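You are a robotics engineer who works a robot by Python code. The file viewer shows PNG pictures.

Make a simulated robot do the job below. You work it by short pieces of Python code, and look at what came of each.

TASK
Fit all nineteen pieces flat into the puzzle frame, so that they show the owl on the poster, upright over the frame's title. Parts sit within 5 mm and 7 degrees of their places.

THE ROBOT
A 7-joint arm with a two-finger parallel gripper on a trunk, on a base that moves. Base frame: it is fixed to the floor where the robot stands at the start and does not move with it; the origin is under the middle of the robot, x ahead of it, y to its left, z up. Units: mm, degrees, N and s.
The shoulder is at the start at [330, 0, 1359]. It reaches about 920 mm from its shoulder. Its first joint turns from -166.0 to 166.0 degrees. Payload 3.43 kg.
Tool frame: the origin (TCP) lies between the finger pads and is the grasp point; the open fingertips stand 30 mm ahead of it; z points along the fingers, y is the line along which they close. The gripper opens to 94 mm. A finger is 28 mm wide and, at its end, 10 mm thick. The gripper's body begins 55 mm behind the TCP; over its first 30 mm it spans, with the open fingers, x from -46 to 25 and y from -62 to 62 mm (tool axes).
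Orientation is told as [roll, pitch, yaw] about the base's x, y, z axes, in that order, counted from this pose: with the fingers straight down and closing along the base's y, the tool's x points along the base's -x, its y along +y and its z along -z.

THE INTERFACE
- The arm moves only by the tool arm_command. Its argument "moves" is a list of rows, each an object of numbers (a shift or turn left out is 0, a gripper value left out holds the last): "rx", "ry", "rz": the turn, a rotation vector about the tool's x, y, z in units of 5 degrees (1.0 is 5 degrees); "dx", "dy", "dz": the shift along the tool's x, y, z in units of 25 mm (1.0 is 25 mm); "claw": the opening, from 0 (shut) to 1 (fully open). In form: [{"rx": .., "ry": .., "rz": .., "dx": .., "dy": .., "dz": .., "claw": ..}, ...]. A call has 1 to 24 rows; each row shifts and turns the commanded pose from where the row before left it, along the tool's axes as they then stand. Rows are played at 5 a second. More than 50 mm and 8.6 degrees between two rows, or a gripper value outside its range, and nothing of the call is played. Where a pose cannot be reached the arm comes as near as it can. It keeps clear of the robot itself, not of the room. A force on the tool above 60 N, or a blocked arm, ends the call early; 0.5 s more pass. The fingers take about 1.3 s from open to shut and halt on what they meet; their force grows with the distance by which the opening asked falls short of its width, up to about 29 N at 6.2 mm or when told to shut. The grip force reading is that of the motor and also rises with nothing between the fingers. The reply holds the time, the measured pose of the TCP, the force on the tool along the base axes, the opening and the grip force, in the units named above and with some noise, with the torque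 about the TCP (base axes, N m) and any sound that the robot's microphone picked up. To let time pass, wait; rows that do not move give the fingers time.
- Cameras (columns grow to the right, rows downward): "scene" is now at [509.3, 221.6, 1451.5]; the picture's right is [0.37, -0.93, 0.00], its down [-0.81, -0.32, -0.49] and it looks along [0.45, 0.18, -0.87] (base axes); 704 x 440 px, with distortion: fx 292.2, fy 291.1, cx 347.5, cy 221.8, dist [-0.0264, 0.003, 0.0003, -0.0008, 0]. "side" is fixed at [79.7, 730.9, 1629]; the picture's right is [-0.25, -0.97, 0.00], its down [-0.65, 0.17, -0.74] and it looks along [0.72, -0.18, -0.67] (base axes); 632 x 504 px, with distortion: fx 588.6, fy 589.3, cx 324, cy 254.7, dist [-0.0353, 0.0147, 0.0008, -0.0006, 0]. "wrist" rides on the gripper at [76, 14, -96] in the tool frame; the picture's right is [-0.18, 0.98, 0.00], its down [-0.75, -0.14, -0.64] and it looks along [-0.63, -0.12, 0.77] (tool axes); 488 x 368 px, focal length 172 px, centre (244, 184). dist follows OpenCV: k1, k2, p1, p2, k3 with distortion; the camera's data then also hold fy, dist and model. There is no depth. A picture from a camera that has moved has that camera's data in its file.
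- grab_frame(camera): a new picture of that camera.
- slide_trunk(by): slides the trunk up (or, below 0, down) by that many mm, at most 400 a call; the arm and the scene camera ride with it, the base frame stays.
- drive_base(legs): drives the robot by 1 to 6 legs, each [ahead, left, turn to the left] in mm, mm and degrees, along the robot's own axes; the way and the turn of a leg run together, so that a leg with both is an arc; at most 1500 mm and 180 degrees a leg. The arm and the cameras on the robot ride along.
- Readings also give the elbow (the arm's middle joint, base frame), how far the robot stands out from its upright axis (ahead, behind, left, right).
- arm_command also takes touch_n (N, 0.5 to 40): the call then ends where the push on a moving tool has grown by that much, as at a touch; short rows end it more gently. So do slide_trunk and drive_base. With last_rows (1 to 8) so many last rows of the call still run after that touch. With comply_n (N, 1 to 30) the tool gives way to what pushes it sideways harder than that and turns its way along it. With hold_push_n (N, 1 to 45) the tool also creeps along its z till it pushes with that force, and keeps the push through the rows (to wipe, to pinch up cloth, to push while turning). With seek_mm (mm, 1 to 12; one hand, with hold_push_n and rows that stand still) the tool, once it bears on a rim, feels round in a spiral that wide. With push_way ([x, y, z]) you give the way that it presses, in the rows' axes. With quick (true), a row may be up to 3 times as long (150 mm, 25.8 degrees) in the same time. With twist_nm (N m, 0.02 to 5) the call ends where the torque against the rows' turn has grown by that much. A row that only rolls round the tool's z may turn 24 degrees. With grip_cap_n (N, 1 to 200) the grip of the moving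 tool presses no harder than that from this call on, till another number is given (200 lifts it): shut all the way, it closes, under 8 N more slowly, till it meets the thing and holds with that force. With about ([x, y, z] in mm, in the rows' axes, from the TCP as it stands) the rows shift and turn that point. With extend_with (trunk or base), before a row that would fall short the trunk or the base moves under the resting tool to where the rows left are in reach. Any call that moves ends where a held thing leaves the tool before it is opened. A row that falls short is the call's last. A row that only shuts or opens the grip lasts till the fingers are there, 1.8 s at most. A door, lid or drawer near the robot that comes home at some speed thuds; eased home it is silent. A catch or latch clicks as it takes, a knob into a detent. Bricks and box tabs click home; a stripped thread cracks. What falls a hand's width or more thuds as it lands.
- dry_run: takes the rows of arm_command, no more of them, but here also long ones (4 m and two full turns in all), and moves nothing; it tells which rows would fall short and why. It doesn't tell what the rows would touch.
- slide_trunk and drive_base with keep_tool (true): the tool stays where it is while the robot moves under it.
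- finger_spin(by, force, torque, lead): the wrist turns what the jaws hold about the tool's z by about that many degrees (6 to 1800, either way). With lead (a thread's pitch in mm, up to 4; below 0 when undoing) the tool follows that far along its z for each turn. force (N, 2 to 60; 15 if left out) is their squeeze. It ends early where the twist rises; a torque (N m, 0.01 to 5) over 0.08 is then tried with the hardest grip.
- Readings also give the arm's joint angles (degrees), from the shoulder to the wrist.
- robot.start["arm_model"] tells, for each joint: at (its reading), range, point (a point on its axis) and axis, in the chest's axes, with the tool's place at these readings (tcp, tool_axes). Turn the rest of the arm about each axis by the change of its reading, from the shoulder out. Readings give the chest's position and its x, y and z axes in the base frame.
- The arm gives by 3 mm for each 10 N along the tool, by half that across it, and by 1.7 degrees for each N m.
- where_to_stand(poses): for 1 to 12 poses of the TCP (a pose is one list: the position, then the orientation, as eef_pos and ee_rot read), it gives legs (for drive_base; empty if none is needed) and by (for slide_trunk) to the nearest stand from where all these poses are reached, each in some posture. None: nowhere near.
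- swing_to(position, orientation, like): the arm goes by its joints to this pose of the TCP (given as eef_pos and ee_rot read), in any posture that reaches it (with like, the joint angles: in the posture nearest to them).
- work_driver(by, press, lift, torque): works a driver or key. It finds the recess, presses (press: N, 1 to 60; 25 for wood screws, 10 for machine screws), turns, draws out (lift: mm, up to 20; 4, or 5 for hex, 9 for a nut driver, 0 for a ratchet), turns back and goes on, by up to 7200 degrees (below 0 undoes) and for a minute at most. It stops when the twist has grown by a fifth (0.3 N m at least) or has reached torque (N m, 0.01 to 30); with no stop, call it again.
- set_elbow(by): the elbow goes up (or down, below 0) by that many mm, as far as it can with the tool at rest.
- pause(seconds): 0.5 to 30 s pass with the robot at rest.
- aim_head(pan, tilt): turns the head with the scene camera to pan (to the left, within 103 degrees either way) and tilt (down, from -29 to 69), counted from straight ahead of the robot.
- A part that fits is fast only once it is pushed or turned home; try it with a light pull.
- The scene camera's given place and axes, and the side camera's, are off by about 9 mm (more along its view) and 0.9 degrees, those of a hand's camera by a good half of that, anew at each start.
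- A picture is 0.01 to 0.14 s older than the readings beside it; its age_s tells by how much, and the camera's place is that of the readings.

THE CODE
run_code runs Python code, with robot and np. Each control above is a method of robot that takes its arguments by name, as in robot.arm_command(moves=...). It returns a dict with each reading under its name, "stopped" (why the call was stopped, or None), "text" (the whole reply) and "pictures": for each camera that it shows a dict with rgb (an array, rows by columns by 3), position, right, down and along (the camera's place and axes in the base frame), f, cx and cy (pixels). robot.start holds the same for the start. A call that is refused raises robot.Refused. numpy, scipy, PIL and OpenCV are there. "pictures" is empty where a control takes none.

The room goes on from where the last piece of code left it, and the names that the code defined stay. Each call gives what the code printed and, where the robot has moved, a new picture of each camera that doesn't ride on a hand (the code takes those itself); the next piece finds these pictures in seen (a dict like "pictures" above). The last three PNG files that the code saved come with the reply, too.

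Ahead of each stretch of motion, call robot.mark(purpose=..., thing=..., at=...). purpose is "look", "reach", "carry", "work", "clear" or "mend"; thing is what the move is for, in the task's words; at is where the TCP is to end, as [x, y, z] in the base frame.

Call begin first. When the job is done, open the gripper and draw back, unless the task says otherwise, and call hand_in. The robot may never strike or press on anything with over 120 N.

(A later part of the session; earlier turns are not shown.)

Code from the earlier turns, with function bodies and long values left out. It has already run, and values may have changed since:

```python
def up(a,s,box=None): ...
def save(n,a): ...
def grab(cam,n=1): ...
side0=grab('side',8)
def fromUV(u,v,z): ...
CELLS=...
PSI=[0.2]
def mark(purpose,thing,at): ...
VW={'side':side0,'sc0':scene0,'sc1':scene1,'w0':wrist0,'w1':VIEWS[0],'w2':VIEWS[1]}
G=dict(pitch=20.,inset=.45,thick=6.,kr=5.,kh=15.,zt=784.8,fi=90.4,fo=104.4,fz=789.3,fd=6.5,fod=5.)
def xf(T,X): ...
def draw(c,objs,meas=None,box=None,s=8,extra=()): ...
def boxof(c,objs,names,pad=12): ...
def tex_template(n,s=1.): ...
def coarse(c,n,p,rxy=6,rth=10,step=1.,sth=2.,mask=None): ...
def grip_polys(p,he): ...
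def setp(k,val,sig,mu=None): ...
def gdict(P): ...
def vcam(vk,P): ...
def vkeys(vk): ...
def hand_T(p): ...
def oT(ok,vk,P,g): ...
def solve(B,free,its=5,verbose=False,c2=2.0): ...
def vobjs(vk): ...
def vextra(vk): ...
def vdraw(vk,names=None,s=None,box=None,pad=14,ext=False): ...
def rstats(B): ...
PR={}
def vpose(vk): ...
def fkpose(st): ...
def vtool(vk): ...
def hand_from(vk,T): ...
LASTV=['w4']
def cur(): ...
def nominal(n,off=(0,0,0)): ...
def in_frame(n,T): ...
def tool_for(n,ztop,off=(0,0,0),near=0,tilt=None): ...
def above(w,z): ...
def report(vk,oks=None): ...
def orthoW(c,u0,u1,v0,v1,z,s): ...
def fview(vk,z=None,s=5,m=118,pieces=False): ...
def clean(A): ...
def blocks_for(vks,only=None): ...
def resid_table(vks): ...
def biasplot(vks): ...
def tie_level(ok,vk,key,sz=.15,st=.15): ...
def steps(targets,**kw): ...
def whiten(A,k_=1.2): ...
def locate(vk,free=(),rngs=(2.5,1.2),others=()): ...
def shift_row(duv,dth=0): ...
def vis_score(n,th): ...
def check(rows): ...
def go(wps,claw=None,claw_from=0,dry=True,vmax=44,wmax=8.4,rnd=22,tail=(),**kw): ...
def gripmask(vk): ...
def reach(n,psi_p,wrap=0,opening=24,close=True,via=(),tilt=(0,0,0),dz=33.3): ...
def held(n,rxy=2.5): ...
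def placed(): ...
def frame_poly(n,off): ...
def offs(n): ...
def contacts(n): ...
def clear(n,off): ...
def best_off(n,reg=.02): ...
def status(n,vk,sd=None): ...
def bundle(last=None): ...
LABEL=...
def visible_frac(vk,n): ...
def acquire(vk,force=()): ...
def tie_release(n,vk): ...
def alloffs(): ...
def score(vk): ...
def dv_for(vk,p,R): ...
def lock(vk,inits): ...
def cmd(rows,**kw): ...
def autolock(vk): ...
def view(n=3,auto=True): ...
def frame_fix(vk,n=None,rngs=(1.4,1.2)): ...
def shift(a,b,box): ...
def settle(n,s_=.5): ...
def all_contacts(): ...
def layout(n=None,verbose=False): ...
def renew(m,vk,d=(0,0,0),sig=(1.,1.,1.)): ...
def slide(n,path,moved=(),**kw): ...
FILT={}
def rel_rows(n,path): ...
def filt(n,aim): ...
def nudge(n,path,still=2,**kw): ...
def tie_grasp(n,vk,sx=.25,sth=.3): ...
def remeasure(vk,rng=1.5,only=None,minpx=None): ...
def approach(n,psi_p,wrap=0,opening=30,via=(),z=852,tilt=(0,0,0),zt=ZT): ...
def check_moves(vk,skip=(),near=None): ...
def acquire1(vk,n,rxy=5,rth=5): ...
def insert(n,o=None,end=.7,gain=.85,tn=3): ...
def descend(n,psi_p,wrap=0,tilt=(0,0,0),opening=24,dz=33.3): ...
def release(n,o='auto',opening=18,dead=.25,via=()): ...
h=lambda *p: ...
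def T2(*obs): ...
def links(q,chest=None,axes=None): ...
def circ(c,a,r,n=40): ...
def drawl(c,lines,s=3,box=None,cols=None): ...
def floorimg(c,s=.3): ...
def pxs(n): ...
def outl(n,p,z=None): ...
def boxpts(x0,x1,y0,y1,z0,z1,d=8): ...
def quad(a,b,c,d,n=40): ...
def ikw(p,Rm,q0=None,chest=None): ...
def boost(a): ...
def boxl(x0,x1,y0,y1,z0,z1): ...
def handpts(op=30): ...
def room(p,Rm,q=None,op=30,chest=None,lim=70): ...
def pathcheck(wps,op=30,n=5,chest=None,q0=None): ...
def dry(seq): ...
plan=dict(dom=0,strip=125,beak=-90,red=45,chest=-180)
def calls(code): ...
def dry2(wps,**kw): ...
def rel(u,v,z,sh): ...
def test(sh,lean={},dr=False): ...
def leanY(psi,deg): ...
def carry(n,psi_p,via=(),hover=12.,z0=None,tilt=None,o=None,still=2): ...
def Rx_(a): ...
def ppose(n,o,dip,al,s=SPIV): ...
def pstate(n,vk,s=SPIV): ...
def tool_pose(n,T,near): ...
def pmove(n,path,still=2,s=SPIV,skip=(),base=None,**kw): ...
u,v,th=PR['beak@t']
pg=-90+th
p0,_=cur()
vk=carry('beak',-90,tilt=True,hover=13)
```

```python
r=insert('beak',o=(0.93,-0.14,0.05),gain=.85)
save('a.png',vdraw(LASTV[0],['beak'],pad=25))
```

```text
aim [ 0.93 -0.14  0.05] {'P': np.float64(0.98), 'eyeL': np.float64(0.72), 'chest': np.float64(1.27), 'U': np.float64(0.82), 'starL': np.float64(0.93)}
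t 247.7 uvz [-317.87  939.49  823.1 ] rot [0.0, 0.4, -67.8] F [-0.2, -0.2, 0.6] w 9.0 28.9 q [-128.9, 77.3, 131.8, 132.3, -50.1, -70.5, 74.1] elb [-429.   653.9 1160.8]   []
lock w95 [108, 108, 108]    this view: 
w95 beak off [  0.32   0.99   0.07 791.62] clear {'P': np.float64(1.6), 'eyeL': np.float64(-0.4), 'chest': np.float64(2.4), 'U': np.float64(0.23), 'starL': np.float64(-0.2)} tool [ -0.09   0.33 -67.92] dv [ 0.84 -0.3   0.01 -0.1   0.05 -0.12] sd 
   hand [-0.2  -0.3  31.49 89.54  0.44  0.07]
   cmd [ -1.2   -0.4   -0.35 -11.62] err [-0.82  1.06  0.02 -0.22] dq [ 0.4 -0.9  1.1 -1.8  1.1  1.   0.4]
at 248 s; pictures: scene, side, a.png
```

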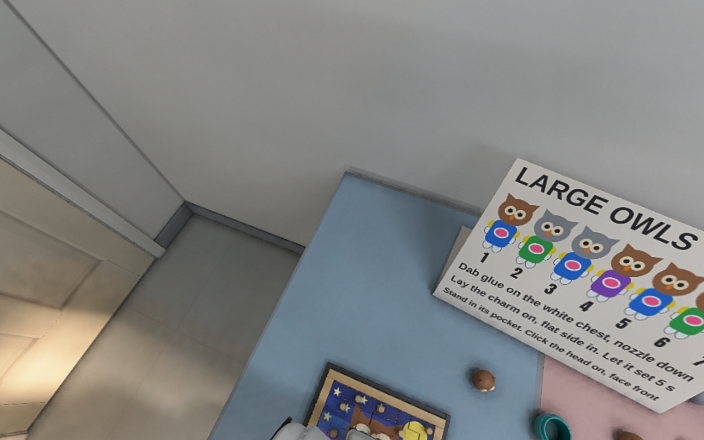

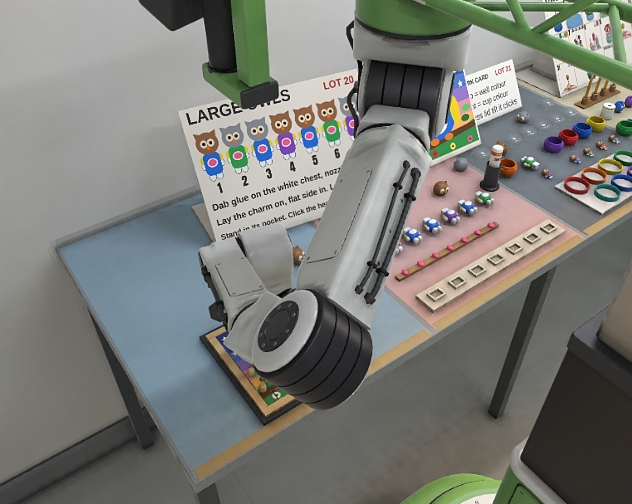

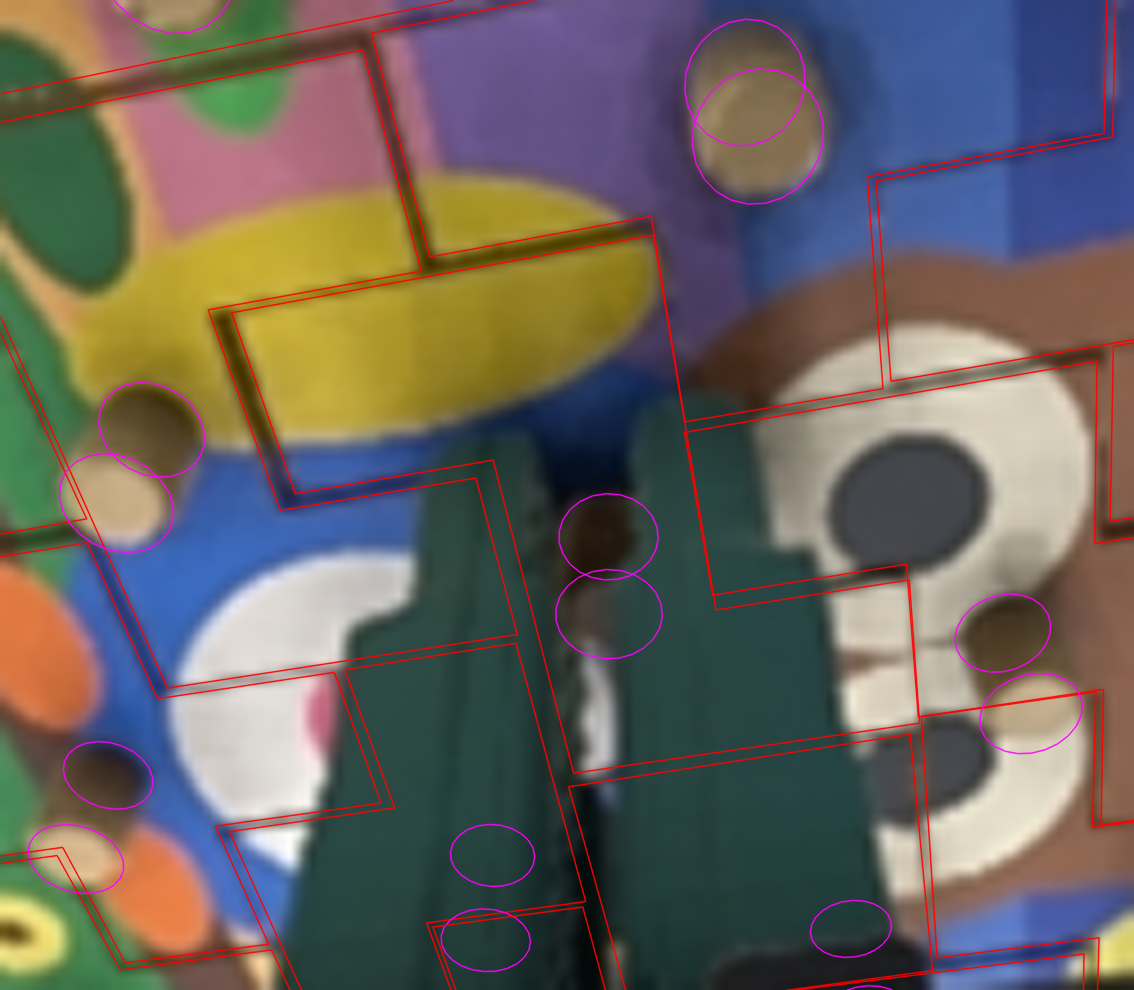

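```python
vk=release('beak',o=(0.4,0.25,0.05))
p0,_=cur(); end_=fromUV(-335,965,955); mark('clear','puzzle piece: '+LABEL['beak'],end_)
wps=[(np.r_[p0[:2],868],PSI[0]),(end_,PSI[0])]
poses,_,_=plan(wps,44,8.4,rnd=22); k0=next(i for i,(p_,_) in enumerate(poses) if p_[2]>852)+1; print([round(p_[2]) for p_,_ in poses],k0)
r=go(wps,claw=1.0,claw_from=k0,tail=[dict(dx=0.)]*2)
vk=view(16)
save('a.png',fview(vk)); save('b.png',up(VW[vk]['rgb'],2))
```

```text
t 248.8 uvz [-316.55  938.21  824.2 ] rot [0.0, 0.4, -67.9] F [0.3, 0.9, 0.7] w 18.0 0.1 q [-129.0, 77.4, 131.8, 132.4, -50.1, -70.5, 74.1] elb [-428.6  656.6 1163.2]   []
lock w96 [104, 104, 104]    this view: 
w96 beak off [  0.54   0.17   0.04 791.14] clear {'P': np.float64(1.37), 'eyeL': np.float64(0.41), 'chest': np.float64(1.58), 'U': np.float64(0.44), 'starL': np.float64(0.61)} tool [ -0.06   0.31 -67.95] dv [ 0.84  0.9  -0.53 -0.11  0.02 -0.05] sd 
   by hand pose [  0.54   0.17   0.04 792.17] aimed (0.4, 0.25, 0.05)
{'red': [0.04, 0.12, -0.09], 'chest': [0.97, -0.45, 0.08], 'beak': [0.54, 0.17, 0.04], 'strip': [-0.08, -0.05, 0.12], 'dom': [-1.11, 0.04, -0.09], 'eyeR': [-1.21, 0.12, -0.13], 'T': [0.68, -0.92, 0.09], 'feet': [0.97, -0.63, -0.29], 'eyeL': [-0.26, -0.18, 0.32], 'moon': [-0.57, -0.16, 0.09], 'leaf': [0.42, -0.51, 0.15], 'stars': [-0.73, -0.54, 0.13], 'flow': [0.9, -0.75, -0.06], 'branch': [-0.4, 0.16, 0.46], 'U': [0.98, -0.08, -0.09], 'starL': [-0.05, -0.11, -0.06], 'sq': [0.26, -0.54, 0.07], 'L': [-1.73, -0.09, 0.4], 'P': [1.1, 0.4, 0.83]}
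[836, 858, 879, 911, 940, 955] 2
8 rows t 250.5 uvz [-334.71  964.87  955.7 ] rot [-0.1, 0.4, -68.0] F [-0.3, -0.9, -1.0] w 94.1 0.0 q [-126.4, 88.1, 112.2, 141.0, -70.8, -77.8, 72.4] elb [-453.5  668.1 1241.8]   []
lock w97 [84, 84, 84]
at 251 s; pictures: scene, side, a.png, b.png
```

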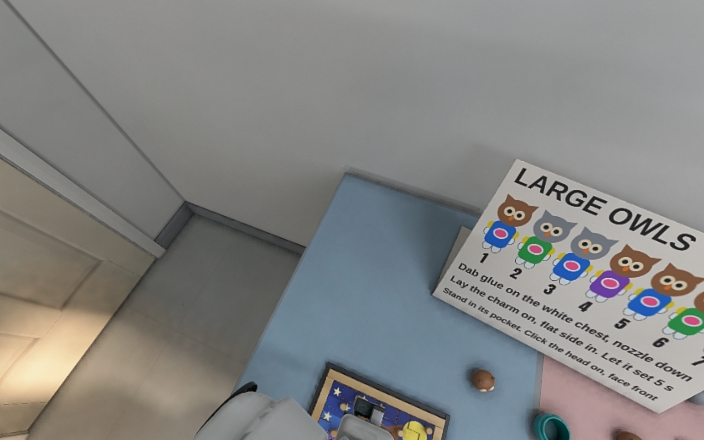

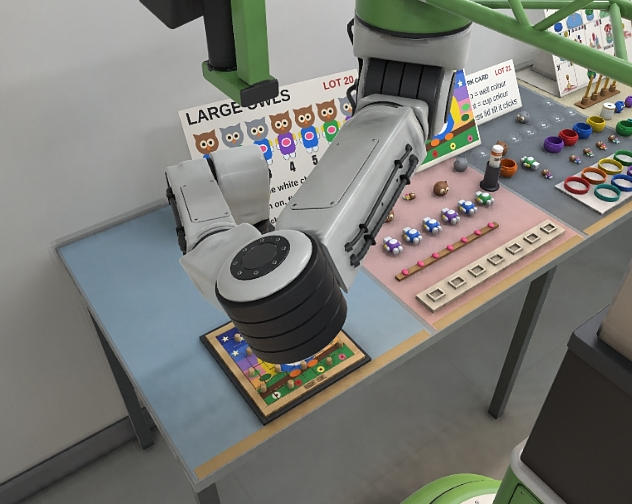

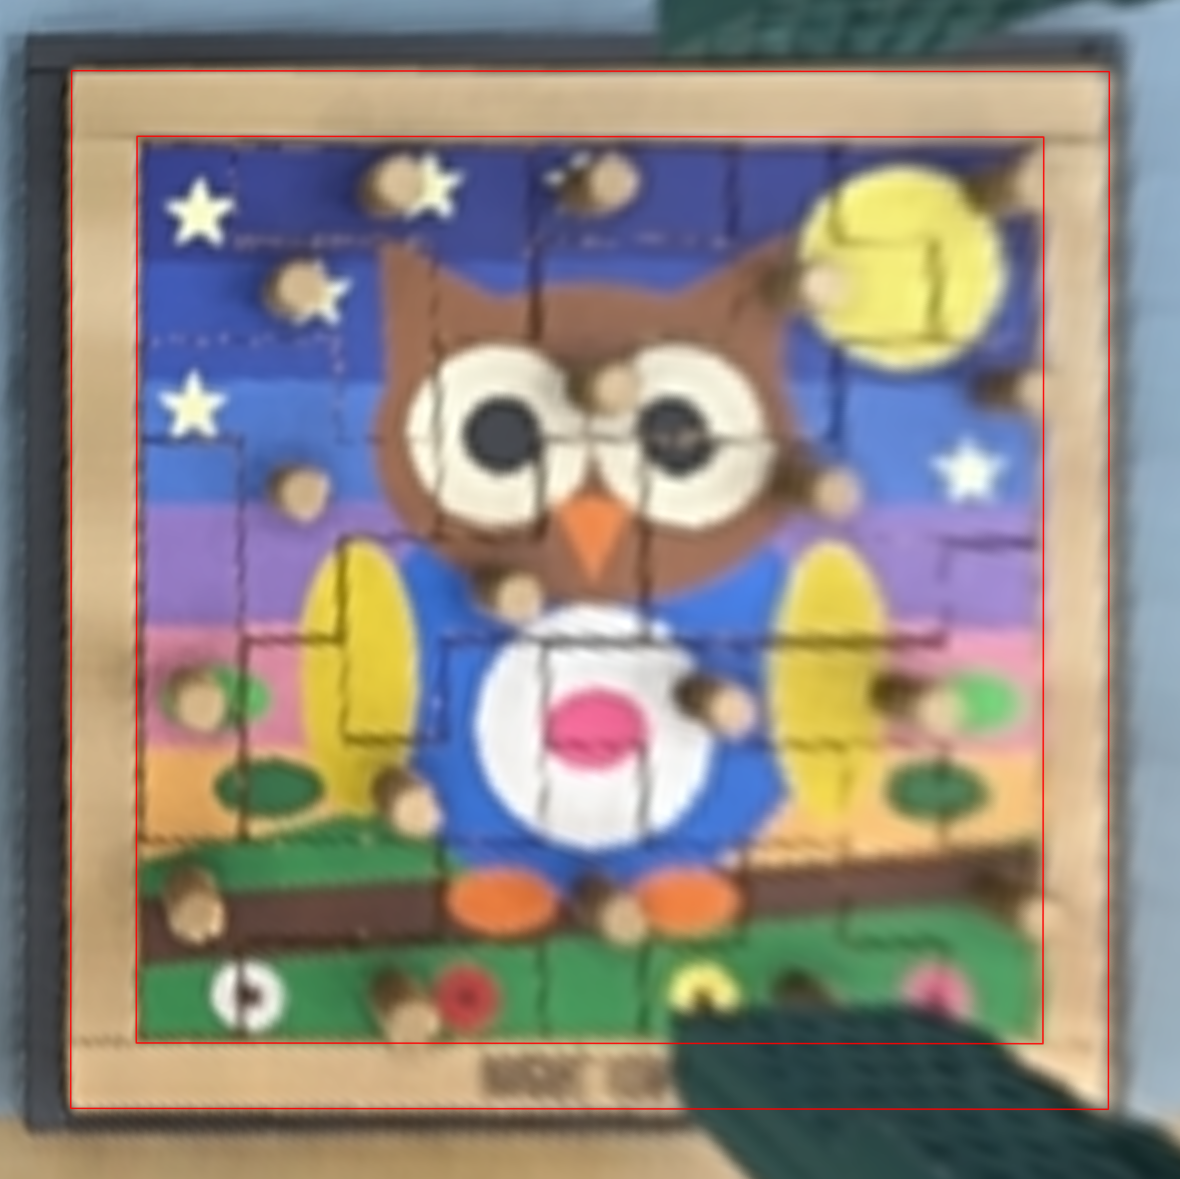

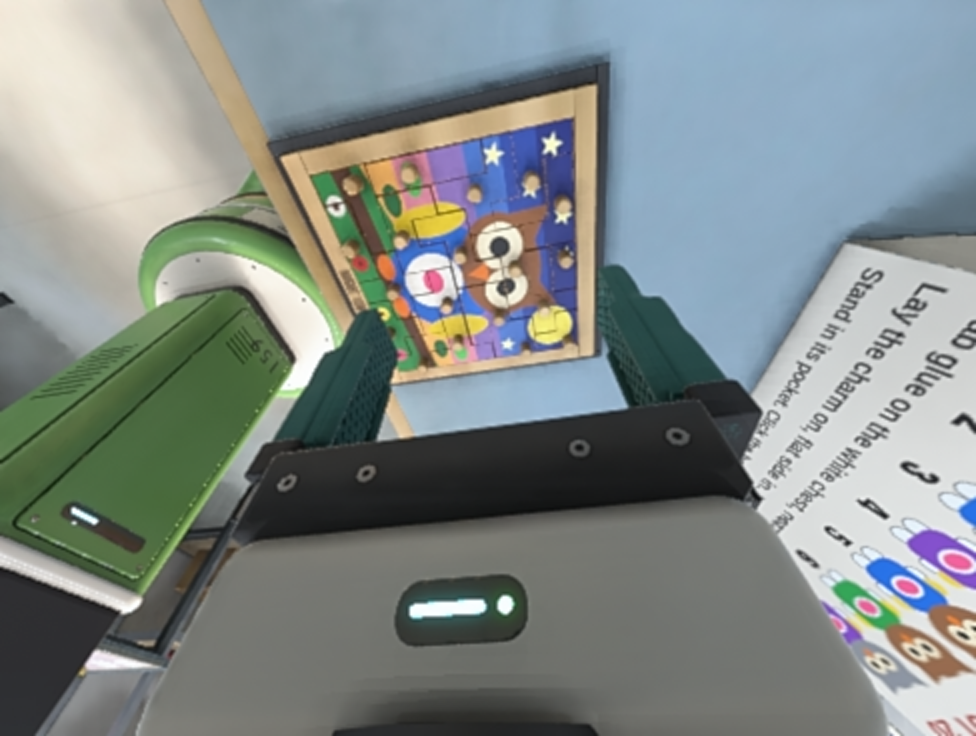

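```python
cw=vcam(vk,PR); lines=[]; cols=[]
for n in CELLS:
    f=nominal(n); lines.append(circ(np.array([f[0],f[1],G['zf']+14]),np.array([0,0,1.]),5)); cols.append((255,0,0))
save('a.png',drawl(cw,lines,7,(130,25,310,200),cols))
print(len(placed()),'largest offset',max(np.hypot(*offs(n)[:2]) for n in CELLS).round(2),'largest turn',max(abs(offs(n)[2]) for n in CELLS).round(2))
sdE=grab('side',8)
save('b.png',np.vstack([up(side0['rgb'],3,(160,10,632,340))[:, :1416],up(sdE['rgb'],3,(160,10,632,340))[:, :1416]])[::1])
```

```text
19 largest offset 1.73 largest turn 0.83
at 251 s; pictures: a.png, b.png
```

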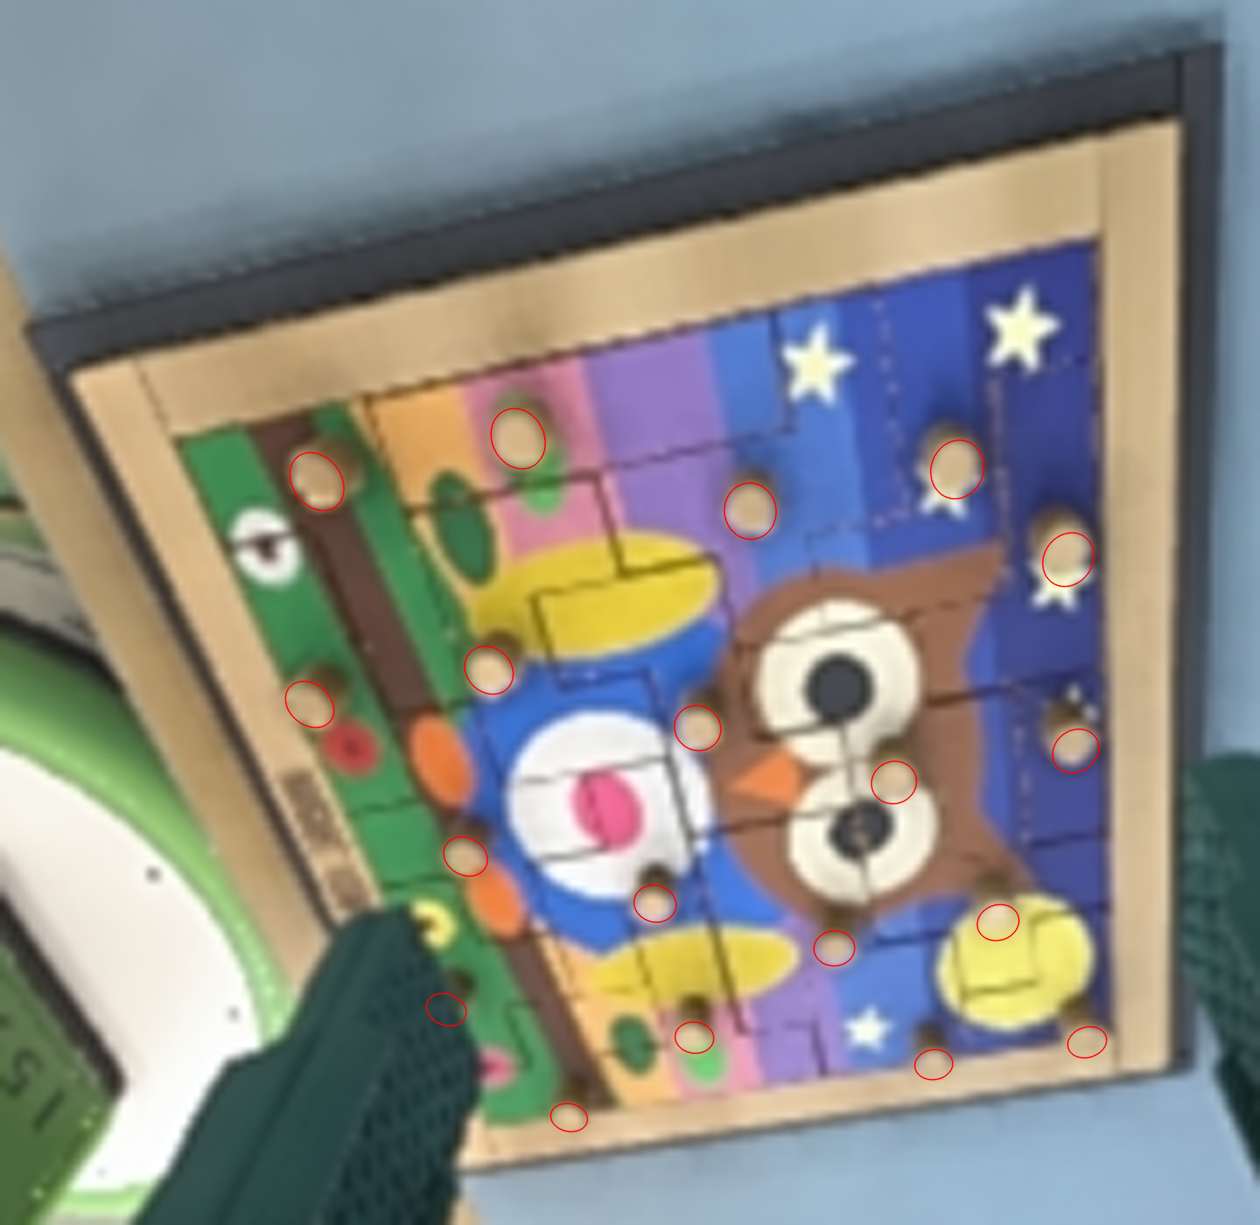

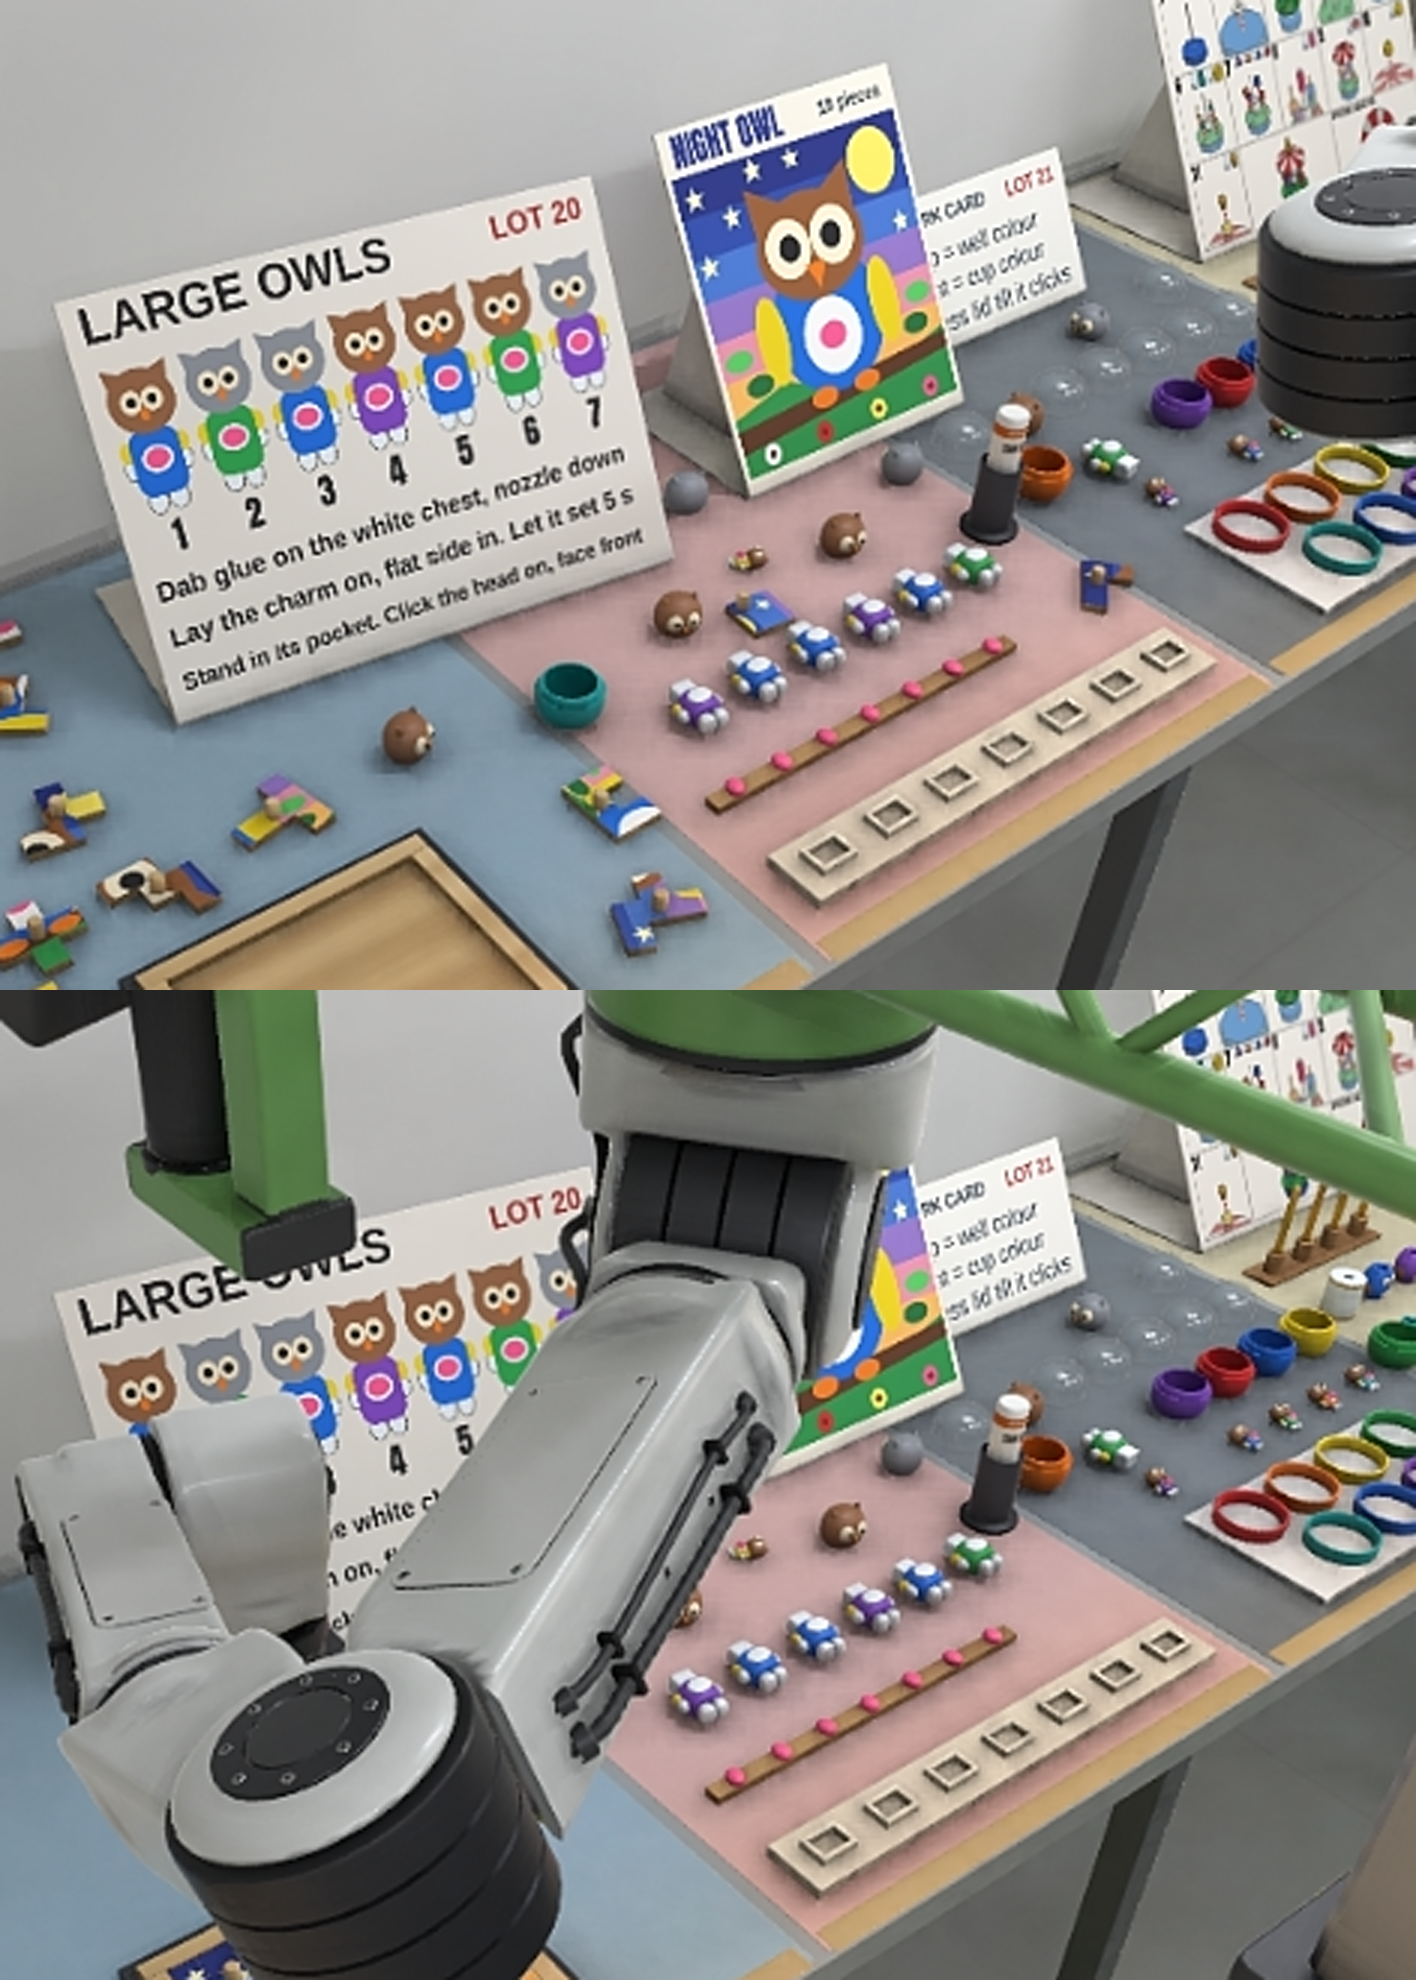

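Request:
hand_in()

```text
Handed in.
```

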